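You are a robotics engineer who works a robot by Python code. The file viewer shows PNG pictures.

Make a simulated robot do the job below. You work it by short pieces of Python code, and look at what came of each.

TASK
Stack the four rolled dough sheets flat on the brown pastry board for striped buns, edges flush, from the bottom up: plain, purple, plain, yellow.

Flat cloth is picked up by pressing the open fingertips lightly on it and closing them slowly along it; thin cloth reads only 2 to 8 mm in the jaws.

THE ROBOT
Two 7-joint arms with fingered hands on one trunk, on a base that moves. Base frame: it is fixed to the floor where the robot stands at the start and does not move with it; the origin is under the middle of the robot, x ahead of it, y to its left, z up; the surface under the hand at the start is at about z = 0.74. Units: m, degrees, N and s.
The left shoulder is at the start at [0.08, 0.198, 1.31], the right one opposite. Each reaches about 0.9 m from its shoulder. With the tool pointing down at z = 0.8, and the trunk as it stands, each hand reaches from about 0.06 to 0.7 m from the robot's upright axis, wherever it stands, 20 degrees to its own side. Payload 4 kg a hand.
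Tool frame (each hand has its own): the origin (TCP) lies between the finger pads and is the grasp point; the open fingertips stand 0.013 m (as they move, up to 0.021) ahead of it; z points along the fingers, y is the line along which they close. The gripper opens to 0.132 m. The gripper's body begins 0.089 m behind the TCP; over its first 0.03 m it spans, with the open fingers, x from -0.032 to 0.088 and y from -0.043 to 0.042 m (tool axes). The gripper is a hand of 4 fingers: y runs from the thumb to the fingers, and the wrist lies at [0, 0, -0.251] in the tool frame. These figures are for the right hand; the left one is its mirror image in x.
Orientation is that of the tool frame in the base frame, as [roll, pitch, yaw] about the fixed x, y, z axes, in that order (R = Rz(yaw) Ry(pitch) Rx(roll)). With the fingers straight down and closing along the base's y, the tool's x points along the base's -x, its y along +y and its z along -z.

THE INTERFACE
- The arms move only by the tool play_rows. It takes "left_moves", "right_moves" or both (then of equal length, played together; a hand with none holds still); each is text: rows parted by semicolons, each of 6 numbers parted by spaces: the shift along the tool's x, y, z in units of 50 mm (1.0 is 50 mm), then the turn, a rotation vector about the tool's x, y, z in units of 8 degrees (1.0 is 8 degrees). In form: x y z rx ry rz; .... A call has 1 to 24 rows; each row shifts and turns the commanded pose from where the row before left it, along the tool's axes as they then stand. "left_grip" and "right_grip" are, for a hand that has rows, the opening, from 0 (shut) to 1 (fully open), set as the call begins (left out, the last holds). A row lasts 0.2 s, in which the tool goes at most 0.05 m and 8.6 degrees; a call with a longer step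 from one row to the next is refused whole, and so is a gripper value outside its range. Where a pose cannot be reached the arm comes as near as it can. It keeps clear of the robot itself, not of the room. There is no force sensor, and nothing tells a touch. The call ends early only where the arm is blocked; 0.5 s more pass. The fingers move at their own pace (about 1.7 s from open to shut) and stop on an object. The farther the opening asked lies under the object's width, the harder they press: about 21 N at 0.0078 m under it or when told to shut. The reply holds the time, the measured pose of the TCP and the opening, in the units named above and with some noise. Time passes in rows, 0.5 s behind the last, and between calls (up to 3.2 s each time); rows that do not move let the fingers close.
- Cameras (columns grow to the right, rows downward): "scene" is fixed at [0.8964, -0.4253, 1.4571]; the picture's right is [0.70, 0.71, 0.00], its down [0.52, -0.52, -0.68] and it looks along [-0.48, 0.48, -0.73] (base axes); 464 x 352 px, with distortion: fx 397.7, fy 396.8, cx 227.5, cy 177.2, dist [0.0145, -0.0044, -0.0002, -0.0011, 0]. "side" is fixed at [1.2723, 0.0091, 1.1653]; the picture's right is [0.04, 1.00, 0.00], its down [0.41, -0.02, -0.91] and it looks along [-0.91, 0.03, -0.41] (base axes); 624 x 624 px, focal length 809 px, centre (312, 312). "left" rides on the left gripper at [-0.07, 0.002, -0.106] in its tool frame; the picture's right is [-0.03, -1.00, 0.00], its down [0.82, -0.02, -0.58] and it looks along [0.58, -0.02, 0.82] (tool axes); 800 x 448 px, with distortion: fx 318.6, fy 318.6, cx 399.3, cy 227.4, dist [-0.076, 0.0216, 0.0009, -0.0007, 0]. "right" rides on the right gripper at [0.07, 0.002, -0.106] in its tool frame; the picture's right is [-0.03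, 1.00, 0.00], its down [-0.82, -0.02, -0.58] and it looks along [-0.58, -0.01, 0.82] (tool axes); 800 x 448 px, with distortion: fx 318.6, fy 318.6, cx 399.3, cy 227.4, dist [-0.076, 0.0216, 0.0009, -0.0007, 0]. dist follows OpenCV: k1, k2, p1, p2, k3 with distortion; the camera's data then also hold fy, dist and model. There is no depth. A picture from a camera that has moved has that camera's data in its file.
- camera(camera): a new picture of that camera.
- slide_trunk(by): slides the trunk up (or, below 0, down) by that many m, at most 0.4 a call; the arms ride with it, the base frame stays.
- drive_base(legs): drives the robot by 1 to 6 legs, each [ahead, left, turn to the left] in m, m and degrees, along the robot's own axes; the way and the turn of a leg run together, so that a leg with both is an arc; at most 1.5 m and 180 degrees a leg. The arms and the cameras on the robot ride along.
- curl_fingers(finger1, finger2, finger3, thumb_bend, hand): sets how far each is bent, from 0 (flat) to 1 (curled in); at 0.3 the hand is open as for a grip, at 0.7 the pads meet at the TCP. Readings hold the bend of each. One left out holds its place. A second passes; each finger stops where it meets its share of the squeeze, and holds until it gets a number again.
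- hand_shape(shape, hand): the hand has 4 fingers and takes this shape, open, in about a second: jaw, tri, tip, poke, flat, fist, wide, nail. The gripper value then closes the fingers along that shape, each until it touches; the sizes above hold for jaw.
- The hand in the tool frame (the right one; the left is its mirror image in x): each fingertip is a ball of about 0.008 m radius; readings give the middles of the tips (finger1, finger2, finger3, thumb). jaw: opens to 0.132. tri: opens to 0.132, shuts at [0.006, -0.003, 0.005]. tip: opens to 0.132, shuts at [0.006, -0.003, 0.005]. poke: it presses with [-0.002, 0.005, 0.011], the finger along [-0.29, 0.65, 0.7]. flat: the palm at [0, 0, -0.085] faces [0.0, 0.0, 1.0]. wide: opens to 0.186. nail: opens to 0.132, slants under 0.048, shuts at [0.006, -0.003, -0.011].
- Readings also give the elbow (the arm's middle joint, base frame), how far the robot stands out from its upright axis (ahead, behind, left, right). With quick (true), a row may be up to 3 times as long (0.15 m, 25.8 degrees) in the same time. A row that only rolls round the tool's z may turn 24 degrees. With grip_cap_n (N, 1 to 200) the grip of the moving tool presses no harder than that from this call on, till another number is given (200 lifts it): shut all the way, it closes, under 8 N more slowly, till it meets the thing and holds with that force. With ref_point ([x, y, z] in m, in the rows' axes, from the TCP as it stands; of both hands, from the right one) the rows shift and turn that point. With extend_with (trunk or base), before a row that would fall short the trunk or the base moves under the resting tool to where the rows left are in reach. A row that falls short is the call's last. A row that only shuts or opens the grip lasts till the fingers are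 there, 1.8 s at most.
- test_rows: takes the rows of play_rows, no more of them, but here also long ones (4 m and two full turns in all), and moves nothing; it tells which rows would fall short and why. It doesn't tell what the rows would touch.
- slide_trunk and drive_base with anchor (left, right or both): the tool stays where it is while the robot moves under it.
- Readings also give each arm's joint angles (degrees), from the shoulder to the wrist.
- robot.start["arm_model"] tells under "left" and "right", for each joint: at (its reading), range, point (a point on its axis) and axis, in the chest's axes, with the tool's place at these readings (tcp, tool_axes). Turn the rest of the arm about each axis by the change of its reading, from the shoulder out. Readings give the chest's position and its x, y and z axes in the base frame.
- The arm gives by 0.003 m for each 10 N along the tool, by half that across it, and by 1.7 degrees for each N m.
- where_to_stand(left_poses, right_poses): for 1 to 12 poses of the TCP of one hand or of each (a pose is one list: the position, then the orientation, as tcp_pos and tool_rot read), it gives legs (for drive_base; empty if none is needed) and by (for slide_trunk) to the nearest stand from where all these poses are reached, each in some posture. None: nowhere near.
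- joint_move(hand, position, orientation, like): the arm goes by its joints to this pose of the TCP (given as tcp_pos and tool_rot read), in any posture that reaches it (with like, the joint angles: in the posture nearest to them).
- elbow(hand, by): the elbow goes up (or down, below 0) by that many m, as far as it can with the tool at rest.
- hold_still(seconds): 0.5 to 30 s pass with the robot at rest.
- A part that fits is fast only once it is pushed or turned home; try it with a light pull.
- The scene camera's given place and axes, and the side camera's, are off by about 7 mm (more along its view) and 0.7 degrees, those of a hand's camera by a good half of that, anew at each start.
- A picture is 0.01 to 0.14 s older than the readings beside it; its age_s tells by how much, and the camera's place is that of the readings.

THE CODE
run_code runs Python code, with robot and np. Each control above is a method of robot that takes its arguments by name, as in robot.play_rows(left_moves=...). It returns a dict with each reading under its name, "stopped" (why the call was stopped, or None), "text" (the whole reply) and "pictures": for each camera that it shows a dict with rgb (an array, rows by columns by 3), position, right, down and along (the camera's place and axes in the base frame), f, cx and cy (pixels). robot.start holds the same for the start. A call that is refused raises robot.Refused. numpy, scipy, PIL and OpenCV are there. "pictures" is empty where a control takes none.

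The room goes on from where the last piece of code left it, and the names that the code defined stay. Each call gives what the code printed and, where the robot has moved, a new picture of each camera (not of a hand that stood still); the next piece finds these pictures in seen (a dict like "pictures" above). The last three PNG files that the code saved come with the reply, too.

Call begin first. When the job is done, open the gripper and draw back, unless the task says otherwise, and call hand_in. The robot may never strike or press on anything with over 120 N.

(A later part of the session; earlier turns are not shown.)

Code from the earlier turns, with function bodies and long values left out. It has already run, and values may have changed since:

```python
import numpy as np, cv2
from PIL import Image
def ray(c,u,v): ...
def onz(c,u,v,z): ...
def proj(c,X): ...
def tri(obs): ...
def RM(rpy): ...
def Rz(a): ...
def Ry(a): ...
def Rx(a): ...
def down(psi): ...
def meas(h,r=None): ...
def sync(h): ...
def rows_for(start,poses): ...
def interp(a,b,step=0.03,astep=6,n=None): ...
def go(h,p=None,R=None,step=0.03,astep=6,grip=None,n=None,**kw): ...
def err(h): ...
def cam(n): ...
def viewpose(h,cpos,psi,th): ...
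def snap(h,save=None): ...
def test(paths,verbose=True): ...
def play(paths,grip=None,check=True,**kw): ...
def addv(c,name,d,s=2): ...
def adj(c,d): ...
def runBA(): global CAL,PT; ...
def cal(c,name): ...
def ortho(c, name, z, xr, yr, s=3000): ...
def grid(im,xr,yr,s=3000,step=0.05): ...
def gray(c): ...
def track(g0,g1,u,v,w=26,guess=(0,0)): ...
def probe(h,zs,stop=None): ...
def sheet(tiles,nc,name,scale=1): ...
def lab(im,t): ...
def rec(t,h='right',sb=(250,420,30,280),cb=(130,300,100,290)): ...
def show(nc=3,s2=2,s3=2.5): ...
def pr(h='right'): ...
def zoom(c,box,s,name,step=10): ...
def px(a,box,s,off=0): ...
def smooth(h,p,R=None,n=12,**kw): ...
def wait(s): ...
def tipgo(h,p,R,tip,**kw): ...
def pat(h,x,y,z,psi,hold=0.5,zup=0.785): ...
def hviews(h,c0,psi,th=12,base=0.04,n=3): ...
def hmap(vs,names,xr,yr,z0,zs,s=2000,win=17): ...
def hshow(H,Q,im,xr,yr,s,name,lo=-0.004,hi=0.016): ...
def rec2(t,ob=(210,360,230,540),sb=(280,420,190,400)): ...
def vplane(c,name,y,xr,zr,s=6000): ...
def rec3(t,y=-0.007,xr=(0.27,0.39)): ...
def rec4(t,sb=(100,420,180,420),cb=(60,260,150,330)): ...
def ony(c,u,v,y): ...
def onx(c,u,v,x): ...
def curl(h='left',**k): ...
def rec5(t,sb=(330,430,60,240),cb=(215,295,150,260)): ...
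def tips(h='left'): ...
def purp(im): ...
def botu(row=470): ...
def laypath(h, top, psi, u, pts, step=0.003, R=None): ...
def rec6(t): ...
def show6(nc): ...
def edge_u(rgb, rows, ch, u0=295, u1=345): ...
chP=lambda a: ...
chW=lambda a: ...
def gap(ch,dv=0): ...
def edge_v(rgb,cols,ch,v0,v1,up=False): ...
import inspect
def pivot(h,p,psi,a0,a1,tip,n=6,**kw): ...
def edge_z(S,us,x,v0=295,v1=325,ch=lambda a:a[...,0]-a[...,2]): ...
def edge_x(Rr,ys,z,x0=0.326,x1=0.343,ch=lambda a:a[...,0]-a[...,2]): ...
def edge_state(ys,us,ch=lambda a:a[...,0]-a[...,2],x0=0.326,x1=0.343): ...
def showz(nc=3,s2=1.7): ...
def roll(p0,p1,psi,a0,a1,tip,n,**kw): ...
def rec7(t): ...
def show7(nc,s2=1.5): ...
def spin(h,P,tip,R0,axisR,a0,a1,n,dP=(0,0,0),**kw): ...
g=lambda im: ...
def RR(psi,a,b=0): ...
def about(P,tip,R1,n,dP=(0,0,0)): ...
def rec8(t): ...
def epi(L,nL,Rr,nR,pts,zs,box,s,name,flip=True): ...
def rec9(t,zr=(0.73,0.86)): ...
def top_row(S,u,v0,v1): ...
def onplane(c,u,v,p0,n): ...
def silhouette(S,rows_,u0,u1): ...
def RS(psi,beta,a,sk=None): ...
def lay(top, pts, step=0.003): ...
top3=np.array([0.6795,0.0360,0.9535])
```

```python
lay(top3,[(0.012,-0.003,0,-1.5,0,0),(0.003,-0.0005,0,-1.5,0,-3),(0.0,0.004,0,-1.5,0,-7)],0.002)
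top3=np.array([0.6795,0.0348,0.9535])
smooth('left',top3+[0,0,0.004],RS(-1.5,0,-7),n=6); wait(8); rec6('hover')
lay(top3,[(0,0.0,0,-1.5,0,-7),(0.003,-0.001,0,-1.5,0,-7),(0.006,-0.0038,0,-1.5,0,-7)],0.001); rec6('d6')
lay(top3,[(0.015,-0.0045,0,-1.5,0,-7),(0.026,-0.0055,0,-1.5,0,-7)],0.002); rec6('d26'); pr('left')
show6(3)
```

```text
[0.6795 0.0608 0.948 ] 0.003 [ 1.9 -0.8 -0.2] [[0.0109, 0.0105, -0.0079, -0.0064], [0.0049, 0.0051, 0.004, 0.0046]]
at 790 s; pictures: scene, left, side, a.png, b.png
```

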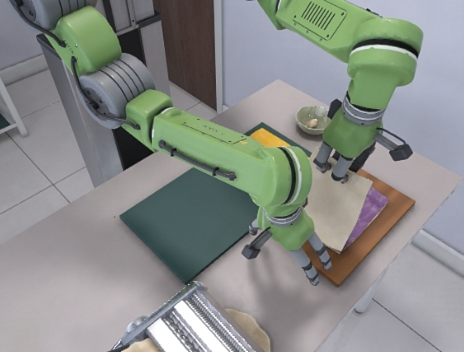

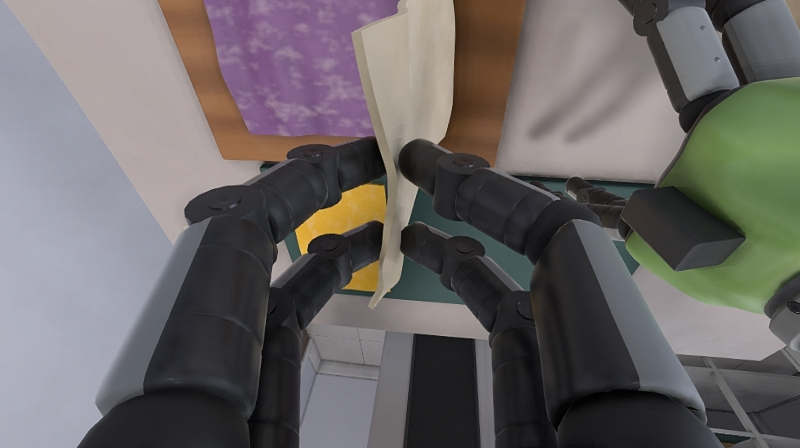

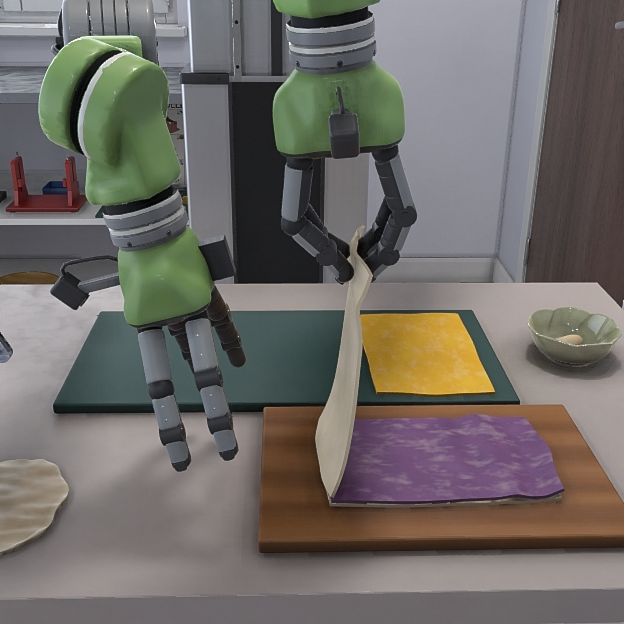

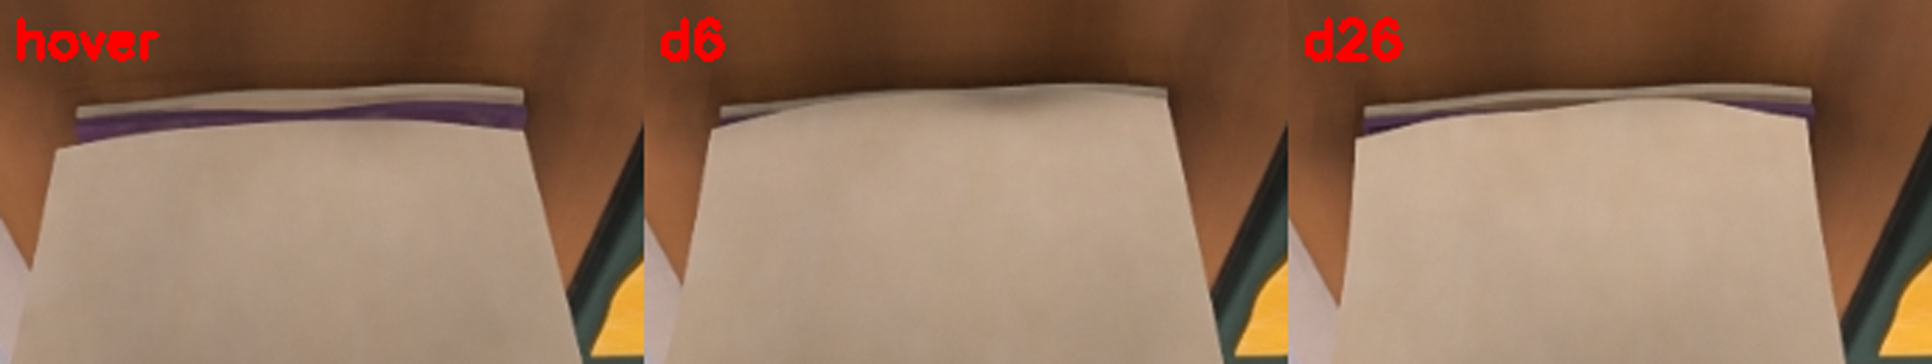

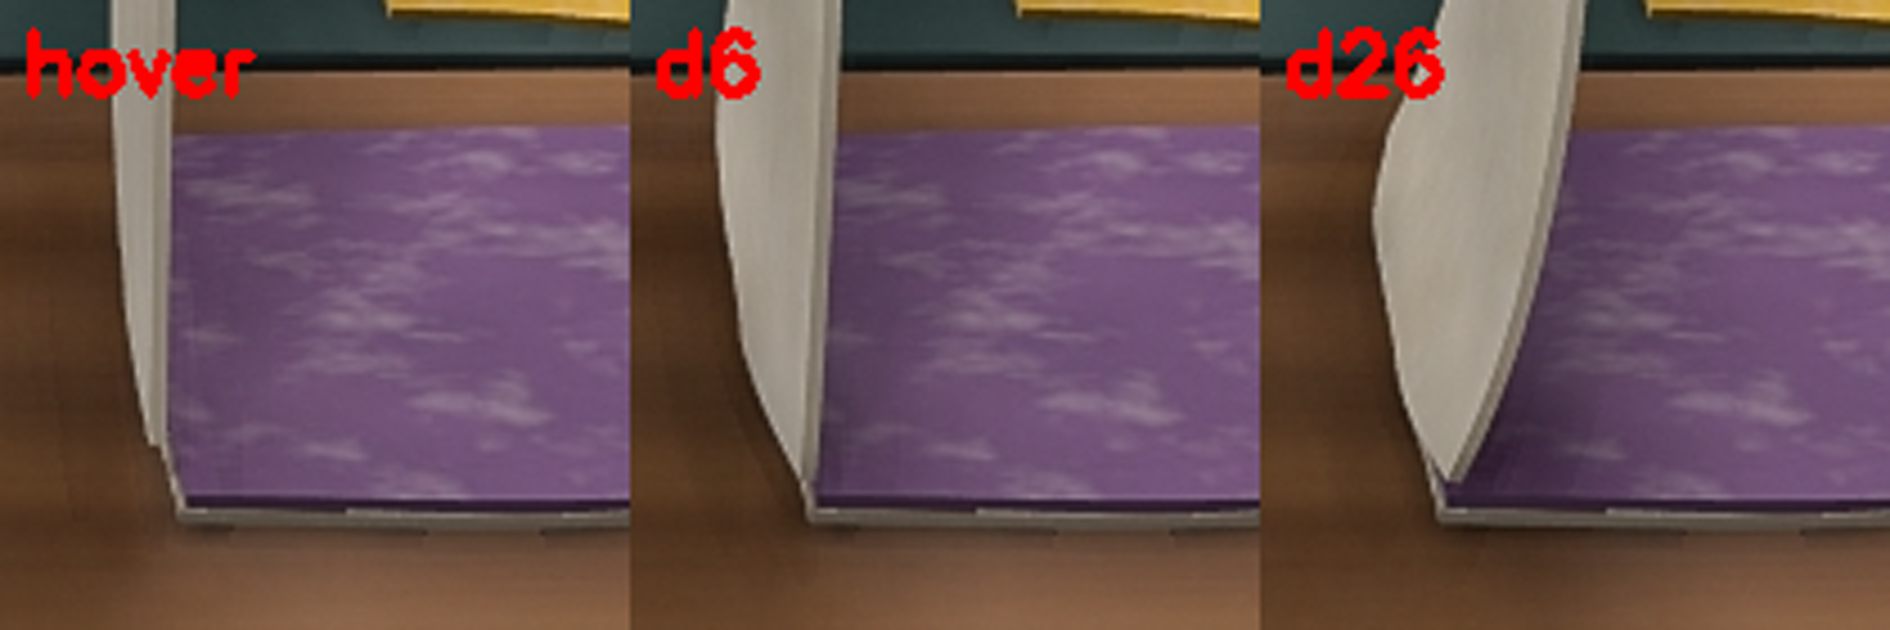

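```python
lay(top3,[(0.032,-0.012,-0.0005,-1,0,-5),(0.04,-0.022,-0.001,-0.5,0,-3),(0.05,-0.033,-0.001,0,2,0)],0.003); rec6('d50')
lay(top3,[(0.076,-0.055,-0.001,0.6,5,0)],0.003); rec6('d76'); pr('left')
show6(2)
Rr=cam('right'); xr=(0.60,0.76); yr=(0.02,0.14)
Image.fromarray(grid(ortho(Rr,'right',0.7655,xr,yr,6000),xr,yr,6000,0.02)).save('c.png')
```

```text
[0.6785 0.1108 0.8985] 0.003 [ 1.6 -0.6  0.7] [[0.0109, 0.0093, -0.0079, -0.0064], [0.0049, 0.0054, 0.004, 0.0046]]
at 797 s; pictures: scene, left, side, a.png, b.png, c.png
```

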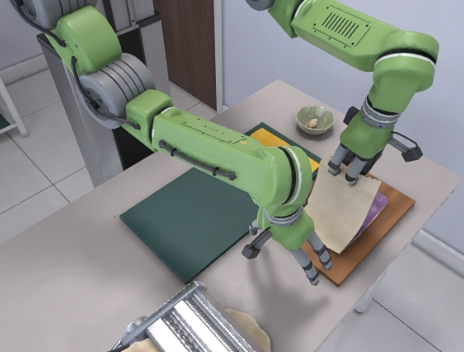

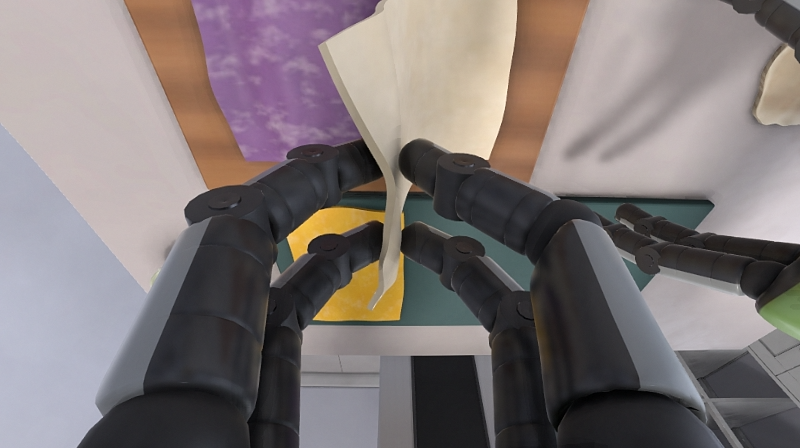

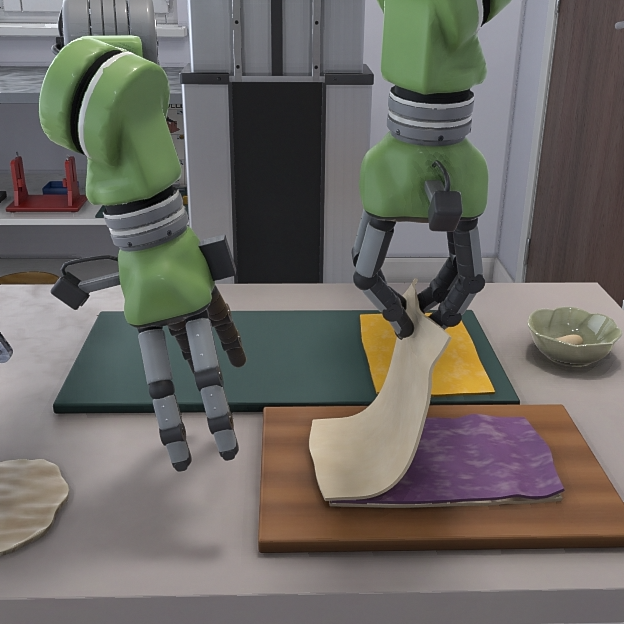

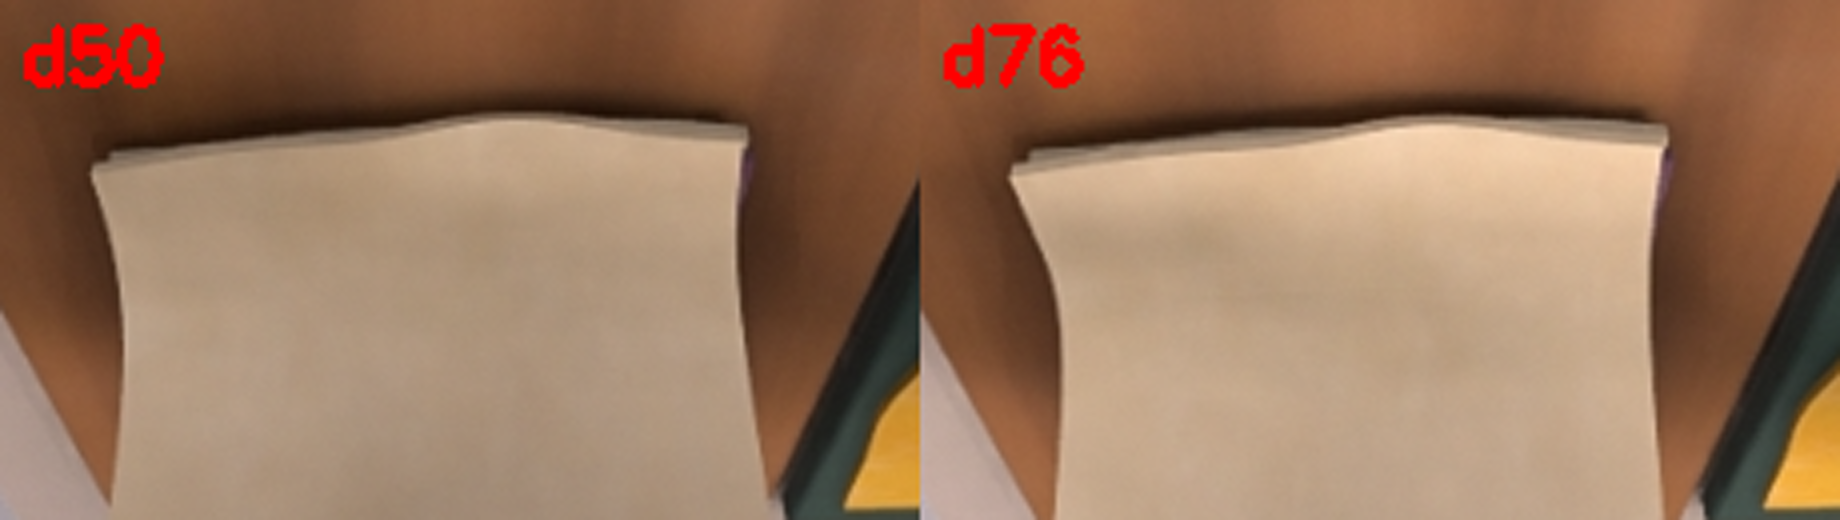

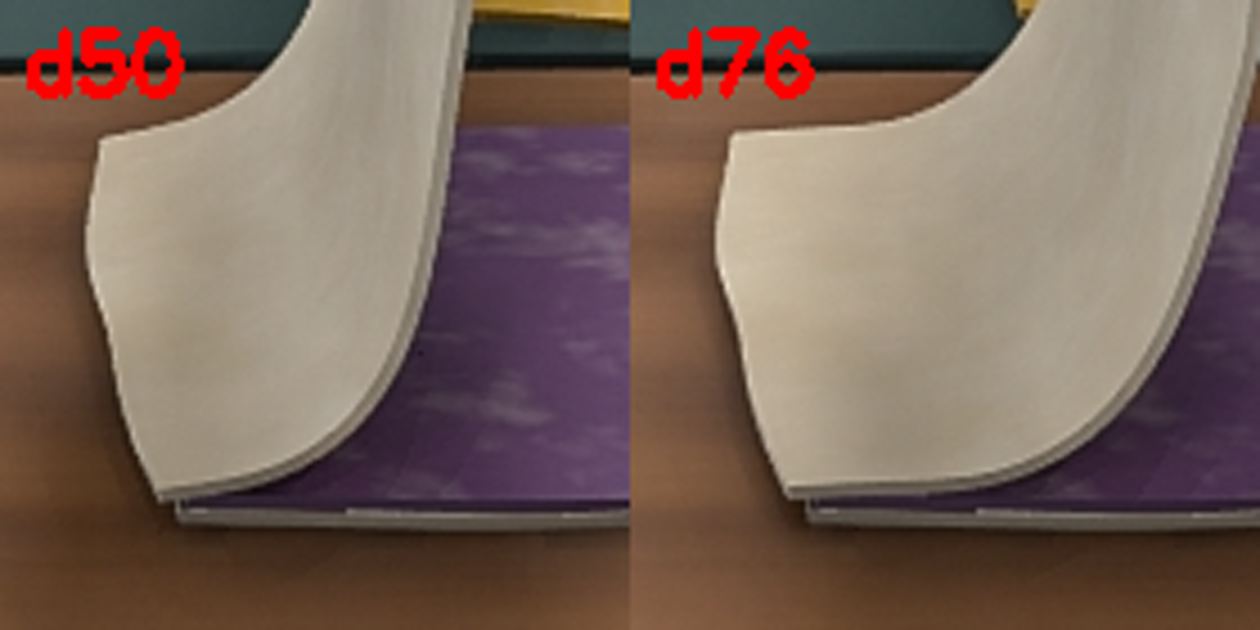

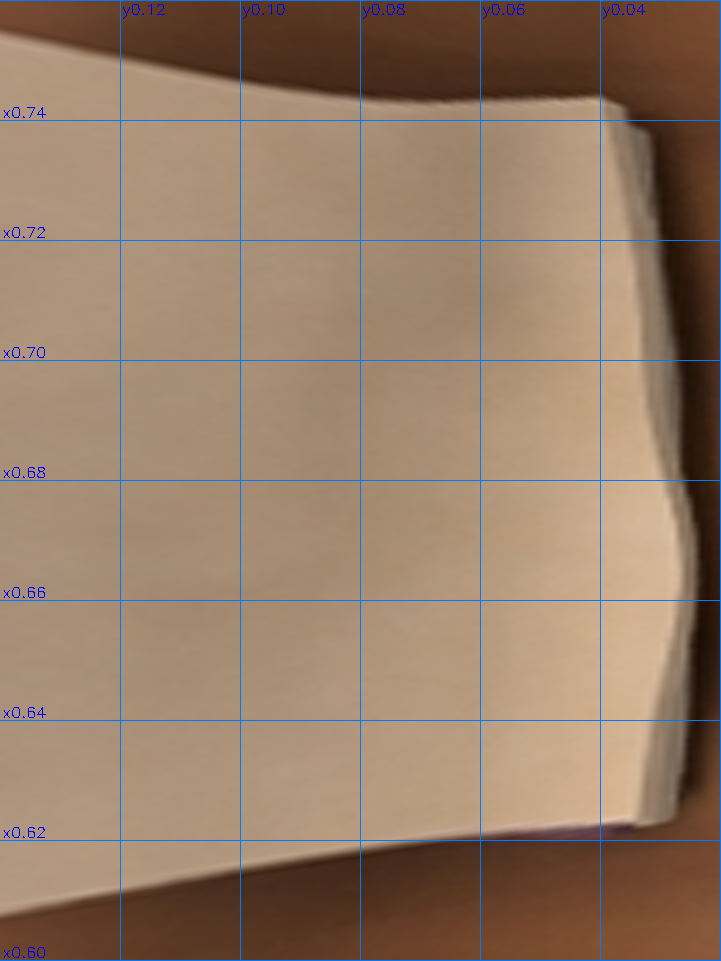

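```python
def edge3():
    S=cam('side'); return edge_u(S['rgb'],np.array([425,440,455,470,485,493]),chW,295,345)
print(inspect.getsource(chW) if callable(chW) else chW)
e0=edge3(); print(e0.round(1))
for dz in np.arange(-0.052,-0.033,-0.0+0.002):
    lay(top3,[(0.076,dz,-0.0015,0.6,8,0)],0.001); e=edge3(); print(round(dz,4),(e-e0).round(1))
    if (e-e0).mean()>3.2: break
rec6('drag'); show6(1)
```

```text
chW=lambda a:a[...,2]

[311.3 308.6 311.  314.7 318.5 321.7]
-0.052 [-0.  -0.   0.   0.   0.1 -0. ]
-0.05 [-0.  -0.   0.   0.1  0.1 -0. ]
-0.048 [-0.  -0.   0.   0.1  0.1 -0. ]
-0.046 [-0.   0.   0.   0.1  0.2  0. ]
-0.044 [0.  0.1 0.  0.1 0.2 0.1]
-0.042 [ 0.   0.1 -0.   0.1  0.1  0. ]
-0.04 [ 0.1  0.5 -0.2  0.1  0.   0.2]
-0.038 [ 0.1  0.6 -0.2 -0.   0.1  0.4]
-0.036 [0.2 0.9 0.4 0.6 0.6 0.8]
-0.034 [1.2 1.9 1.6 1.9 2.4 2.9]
at 806 s; pictures: scene, left, side, a.png, b.png
```

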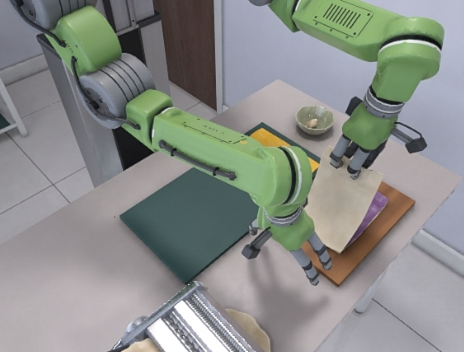

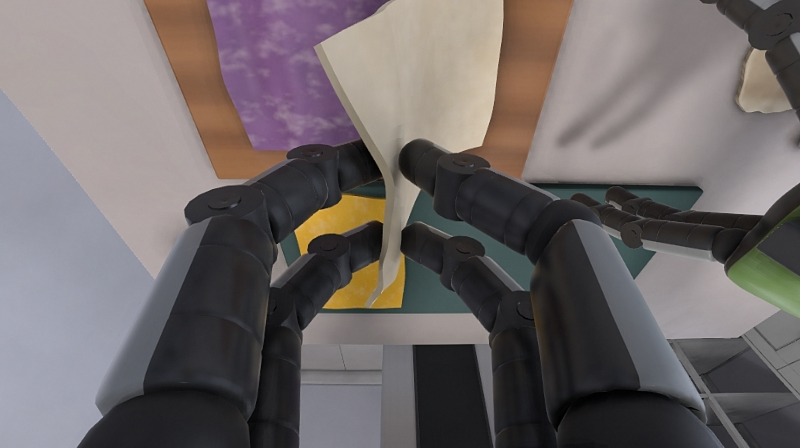

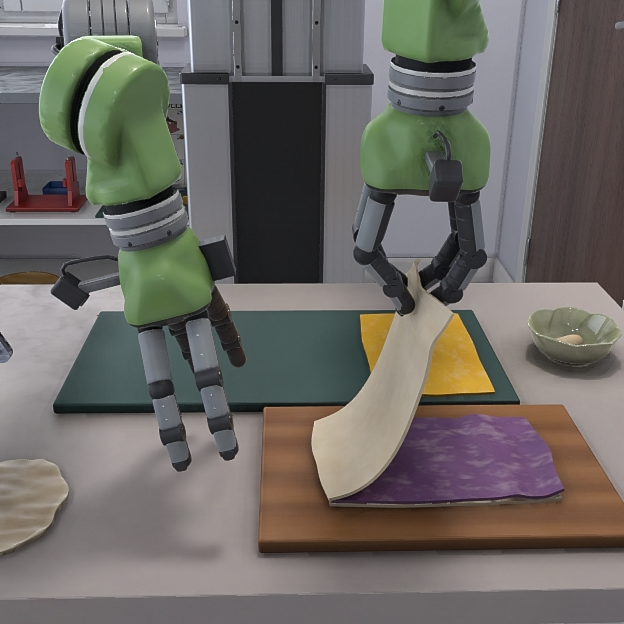

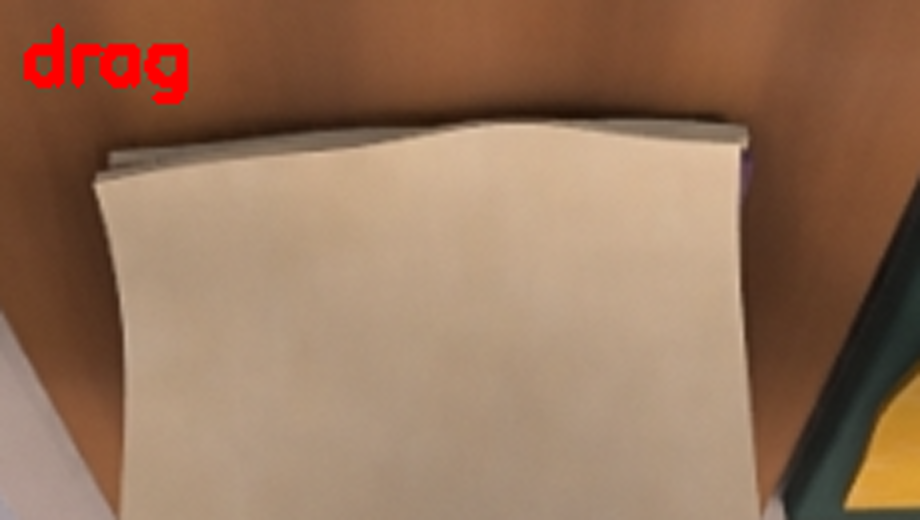

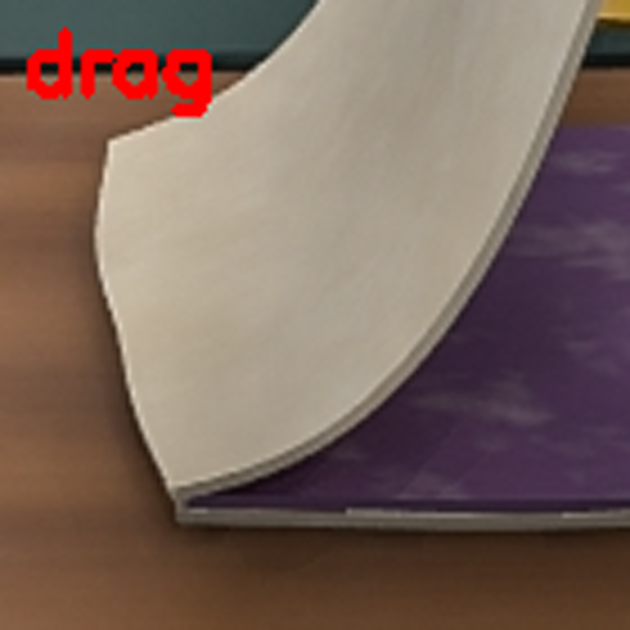

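```python
SK=7.5
for dz in np.arange(-0.034,-0.027,0.0007):
    lay(top3,[(0.076,dz,-0.0035,0.0,8,0)],0.001); e=edge3(); print(round(dz,4),(e-e0).round(1))
    if (e-e0).mean()>3.4: break
SK=6.7
lay(top3,[(0.076,-0.045,-0.002,0.6,8,0),(0.076,-0.055,-0.0015,0.6,8,0)],0.003); print((edge3()-e0).round(1)); rec6('d76'); show6(1); pr('left')
Rr=cam('right'); xr=(0.60,0.76); yr=(0.02,0.14)
Image.fromarray(grid(ortho(Rr,'right',0.7665,xr,yr,6000),xr,yr,6000,0.02)).save('c.png')
```

```text
-0.034 [3.1 5.  7.4 5.2 5.5 5.2]
[6.1 7.4 7.5 5.  5.4 4.9]
[0.678  0.1108 0.8985] 0.003 [ 0.8 -0.9 -1.1] [[0.0109, 0.0093, -0.0079, -0.0064], [0.0049, 0.0054, 0.004, 0.0046]]
at 809 s; pictures: scene, left, side, a.png, b.png, c.png
```

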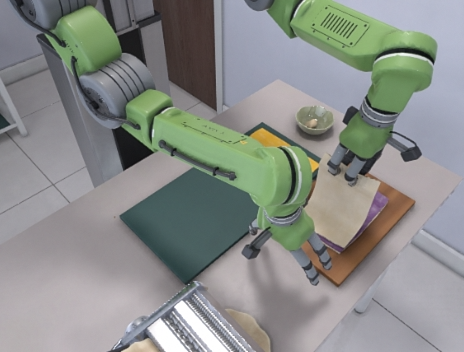

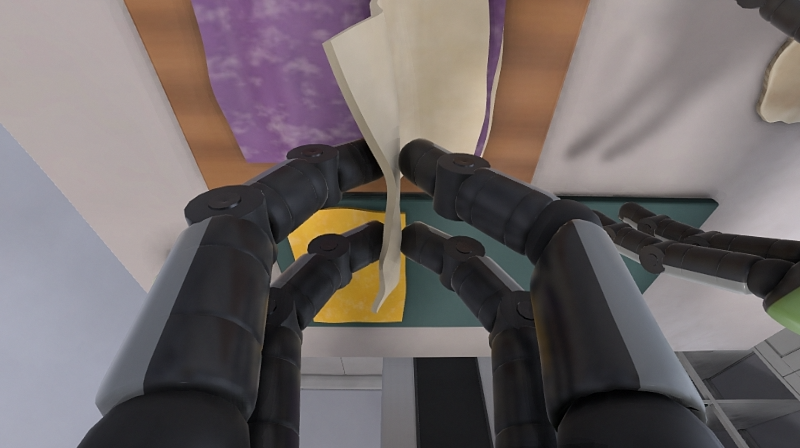

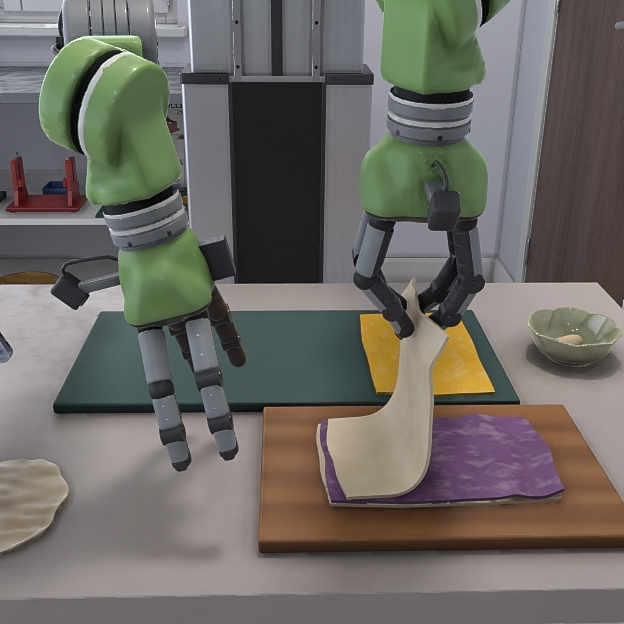

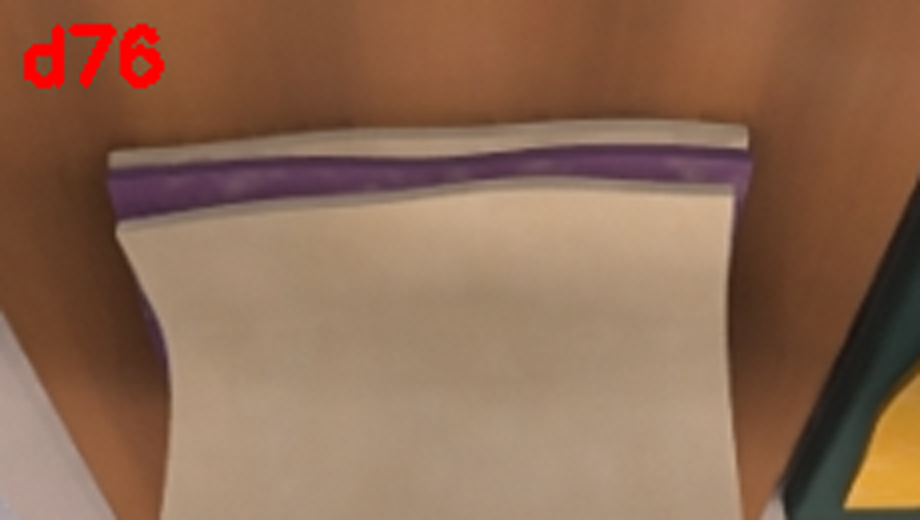

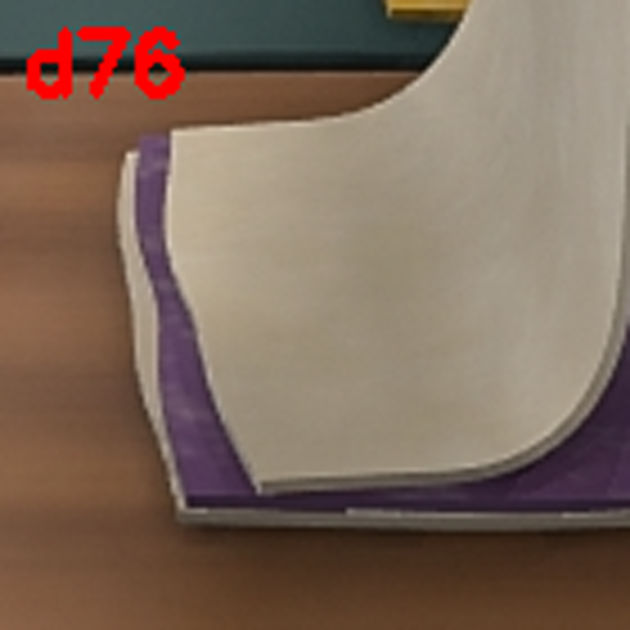

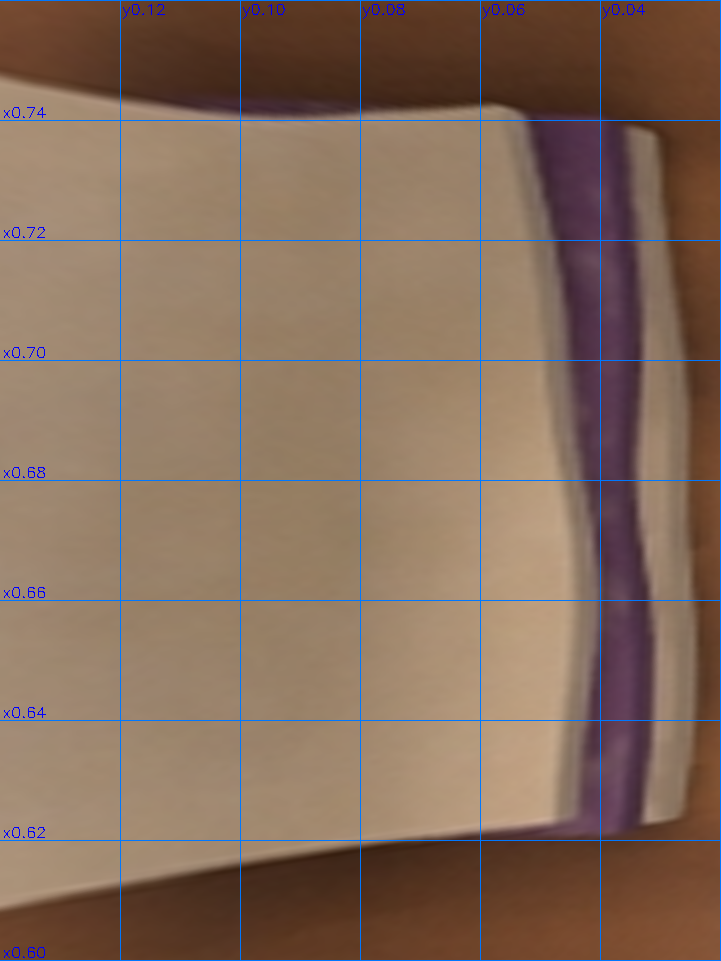

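```python
lay(top3,[(0.055,-0.033,-0.001,0,2,0),(0.04,-0.017,-0.001,-0.5,0,-3),(0.022,-0.004,-0.001,-1,0,-5),(0.012,0.002,-0.001,-1.5,0,-7),(0.010,0.007,-0.001,-1.5,0,-7)],0.003)
top3=np.array([0.6785,0.0352,0.9535])
smooth('left',top3+[0,0,0.005],RS(-1.7,0,-7),n=14); wait(9); rec6('hover')
lay(top3,[(0,0.0,0,-1.7,0,-7),(0.003,-0.001,0,-1.7,0,-7),(0.006,-0.0038,0,-1.7,0,-7)],0.001); rec6('d6')
lay(top3,[(0.015,-0.0045,0,-1.7,0,-7),(0.026,-0.0055,0,-1.7,0,-7)],0.002); rec6('d26'); pr('left')
show6(3)
```

```text
[0.6785 0.0612 0.948 ] 0.003 [0.2 0.1 0.4] [[0.0109, 0.0103, -0.0079, -0.0064], [0.0049, 0.0059, 0.004, 0.0046]]
at 835 s; pictures: scene, left, side, a.png, b.png
```

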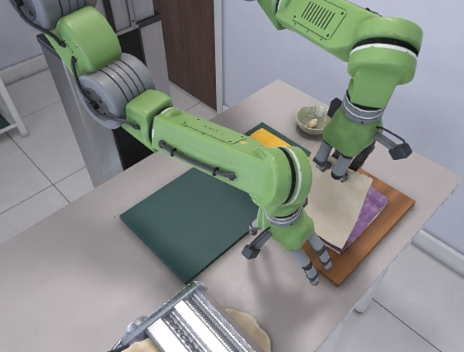

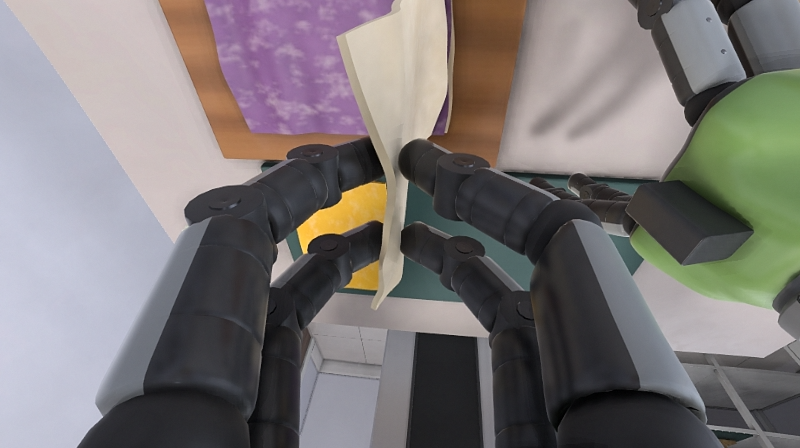

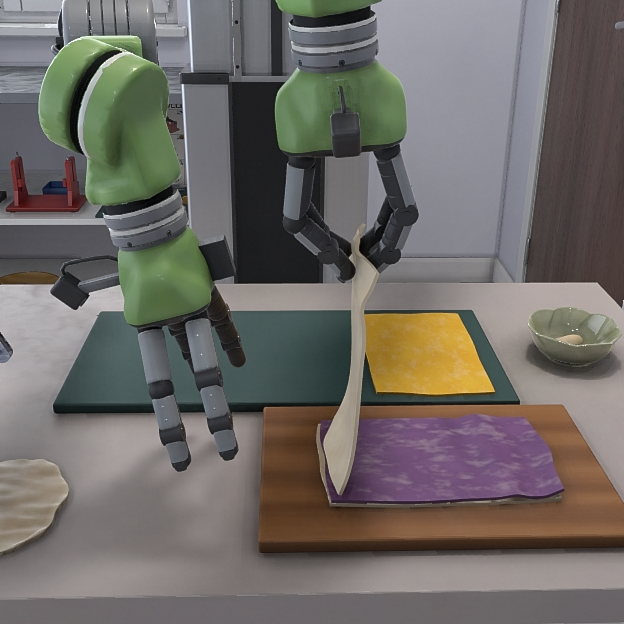

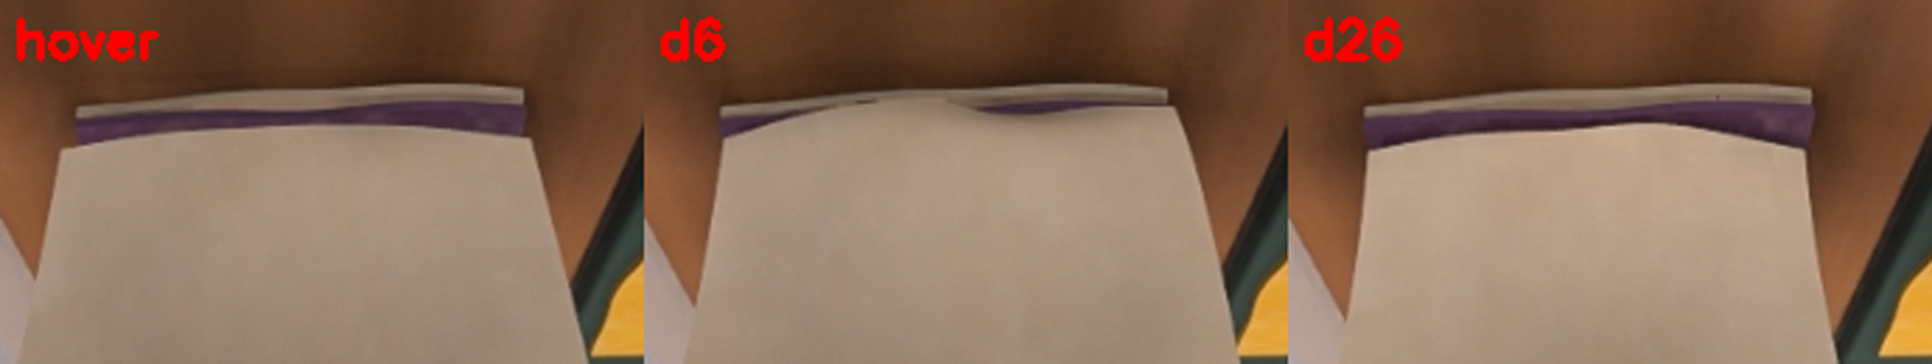

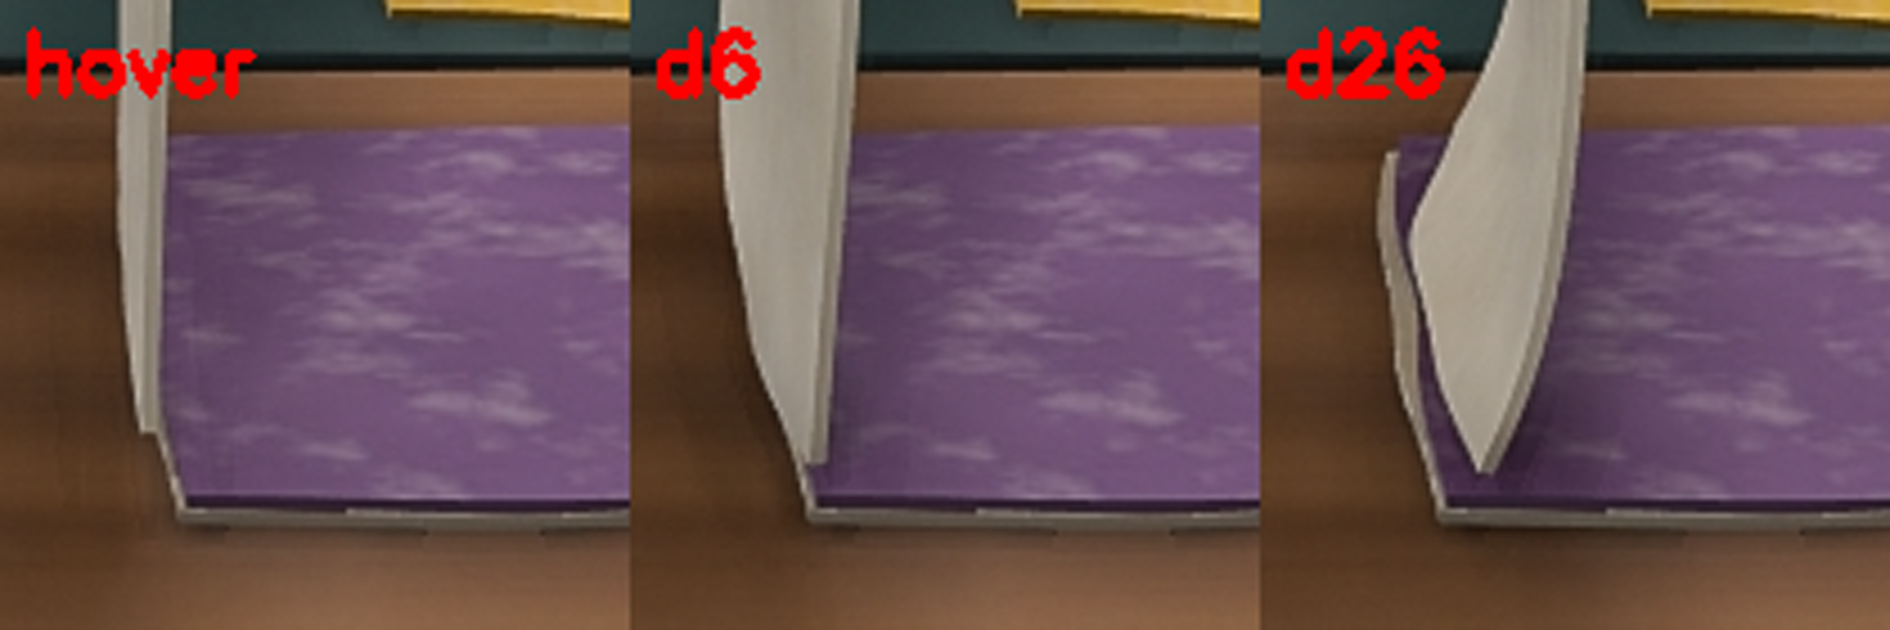

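```python
lay(top3,[(0.012,-0.001,0,-1.7,0,-7),(0.004,0.003,0,-1.7,0,-7),(0.002,0.006,0,-1.7,0,-7)],0.002)
top3=np.array([0.6785,0.0335,0.9535])
smooth('left',top3+[0,0,0.005],RS(-1.5,0,-7),n=8); wait(8); rec6('hover'); pr('left')
lay(top3,[(0,0.0,0,-1.5,0,-7),(0.003,-0.0015,0,-1.5,0,-7),(0.006,-0.0038,0,-1.5,0,-7)],0.001); rec6('d6')
lay(top3,[(0.015,-0.0045,0,-1.5,0,-7),(0.027,-0.0055,0,-1.5,0,-7)],0.002); rec6('d27'); pr('left')
show6(3)
```

```text
[0.6785 0.0335 0.9585] 0.003 [ 0.  -1.   0.4] [[0.0109, 0.0103, -0.0079, -0.0064], [0.0049, 0.0059, 0.004, 0.0046]]
[0.6785 0.0605 0.948 ] 0.003 [0.5 0.7 0.3] [[0.0109, 0.0103, -0.0079, -0.0064], [0.0049, 0.0059, 0.004, 0.0046]]
at 856 s; pictures: scene, side, a.png, b.png
```

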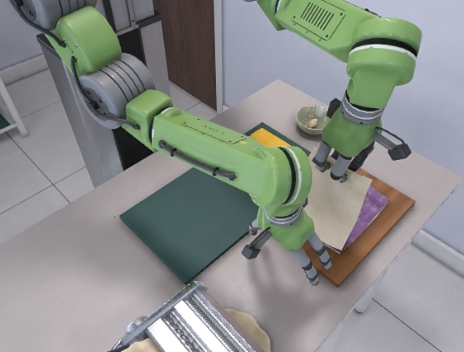

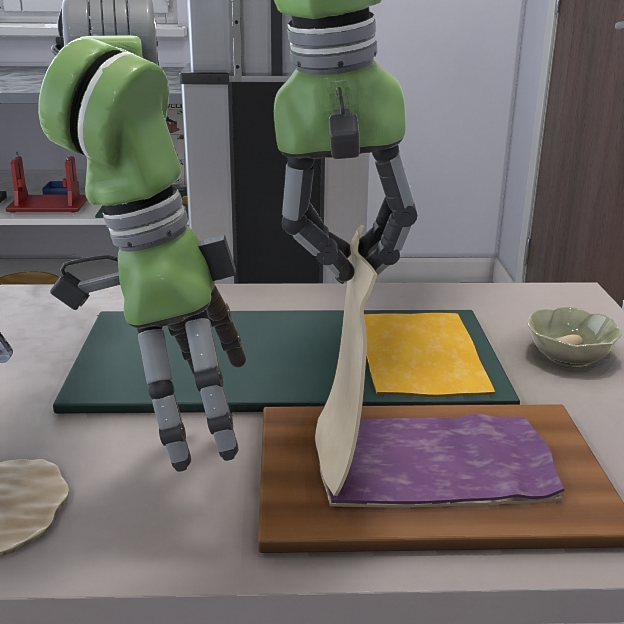

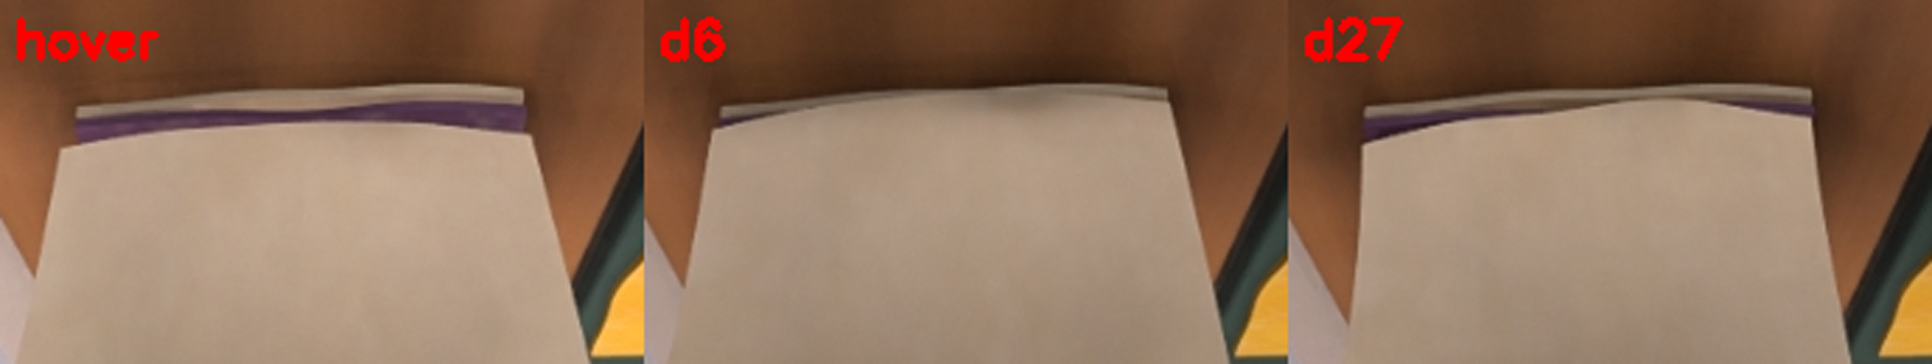

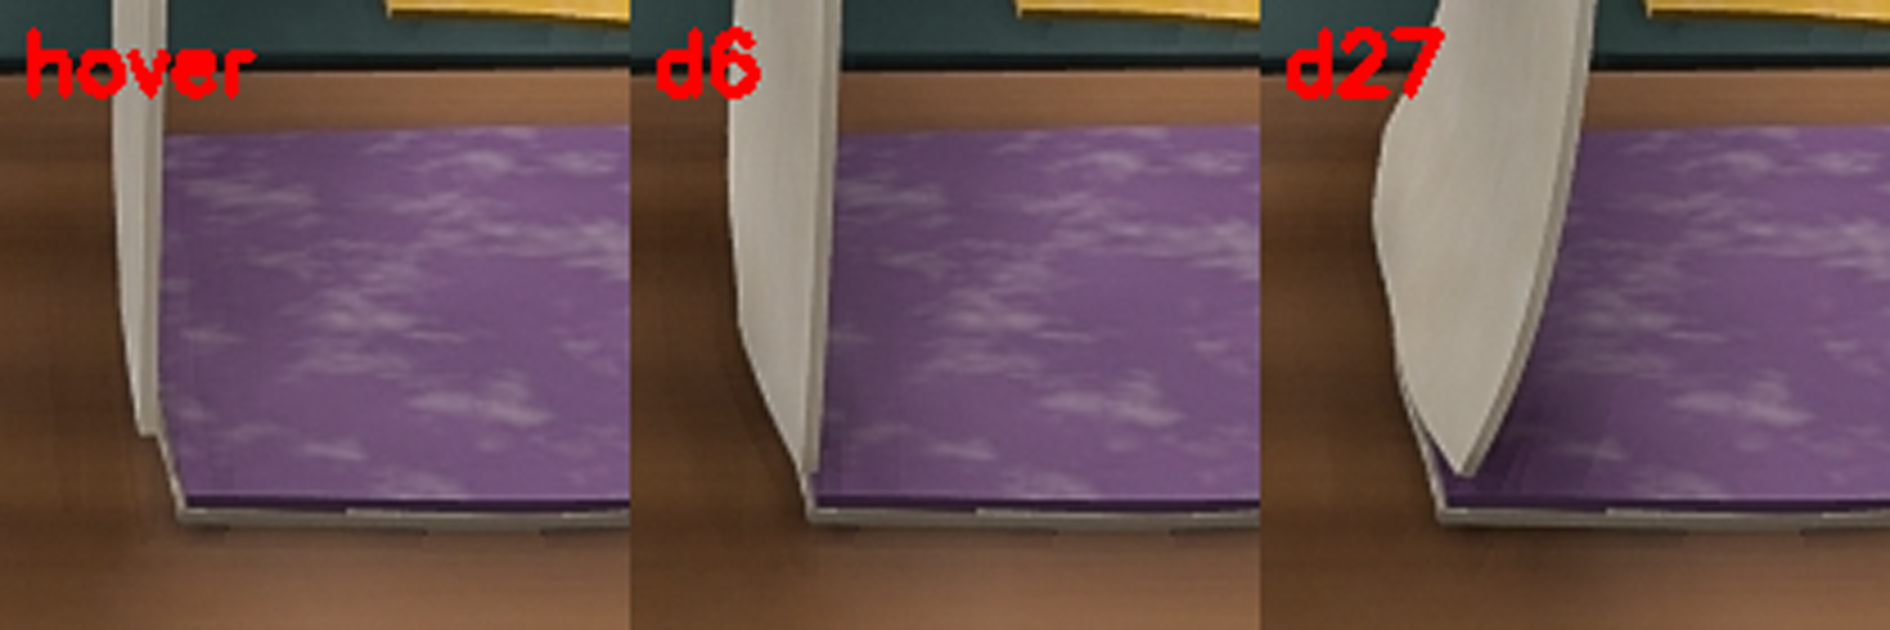

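```python
lay(top3,[(0.035,-0.012,0,-1,0,-5),(0.046,-0.022,0,-0.5,0,-3)],0.003); rec6('d46'); print((edge3()-e0).round(1))
lay(top3,[(0.06,-0.034,0,0,3,0),(0.077,-0.050,0,0.6,6,0)],0.003); rec6('d77'); pr('left'); print((edge3()-e0).round(1))
show6(2)
Rr=cam('right'); xr=(0.60,0.76); yr=(0.02,0.14)
Image.fromarray(grid(ortho(Rr,'right',0.7660,xr,yr,6000),xr,yr,6000,0.02)).save('c.png')
```

```text
[5.1 5.9 6.7 5.1 5.4 5.1]
[0.6785 0.1105 0.9035] 0.003 [ 1.  -1.3 -1.8] [[0.0109, 0.0086, -0.0079, -0.0064], [0.0049, 0.005, 0.004, 0.0046]]
[5.6 6.3 7.6 5.3 8.1 5.3]
at 863 s; pictures: scene, left, side, a.png, b.png, c.png
```

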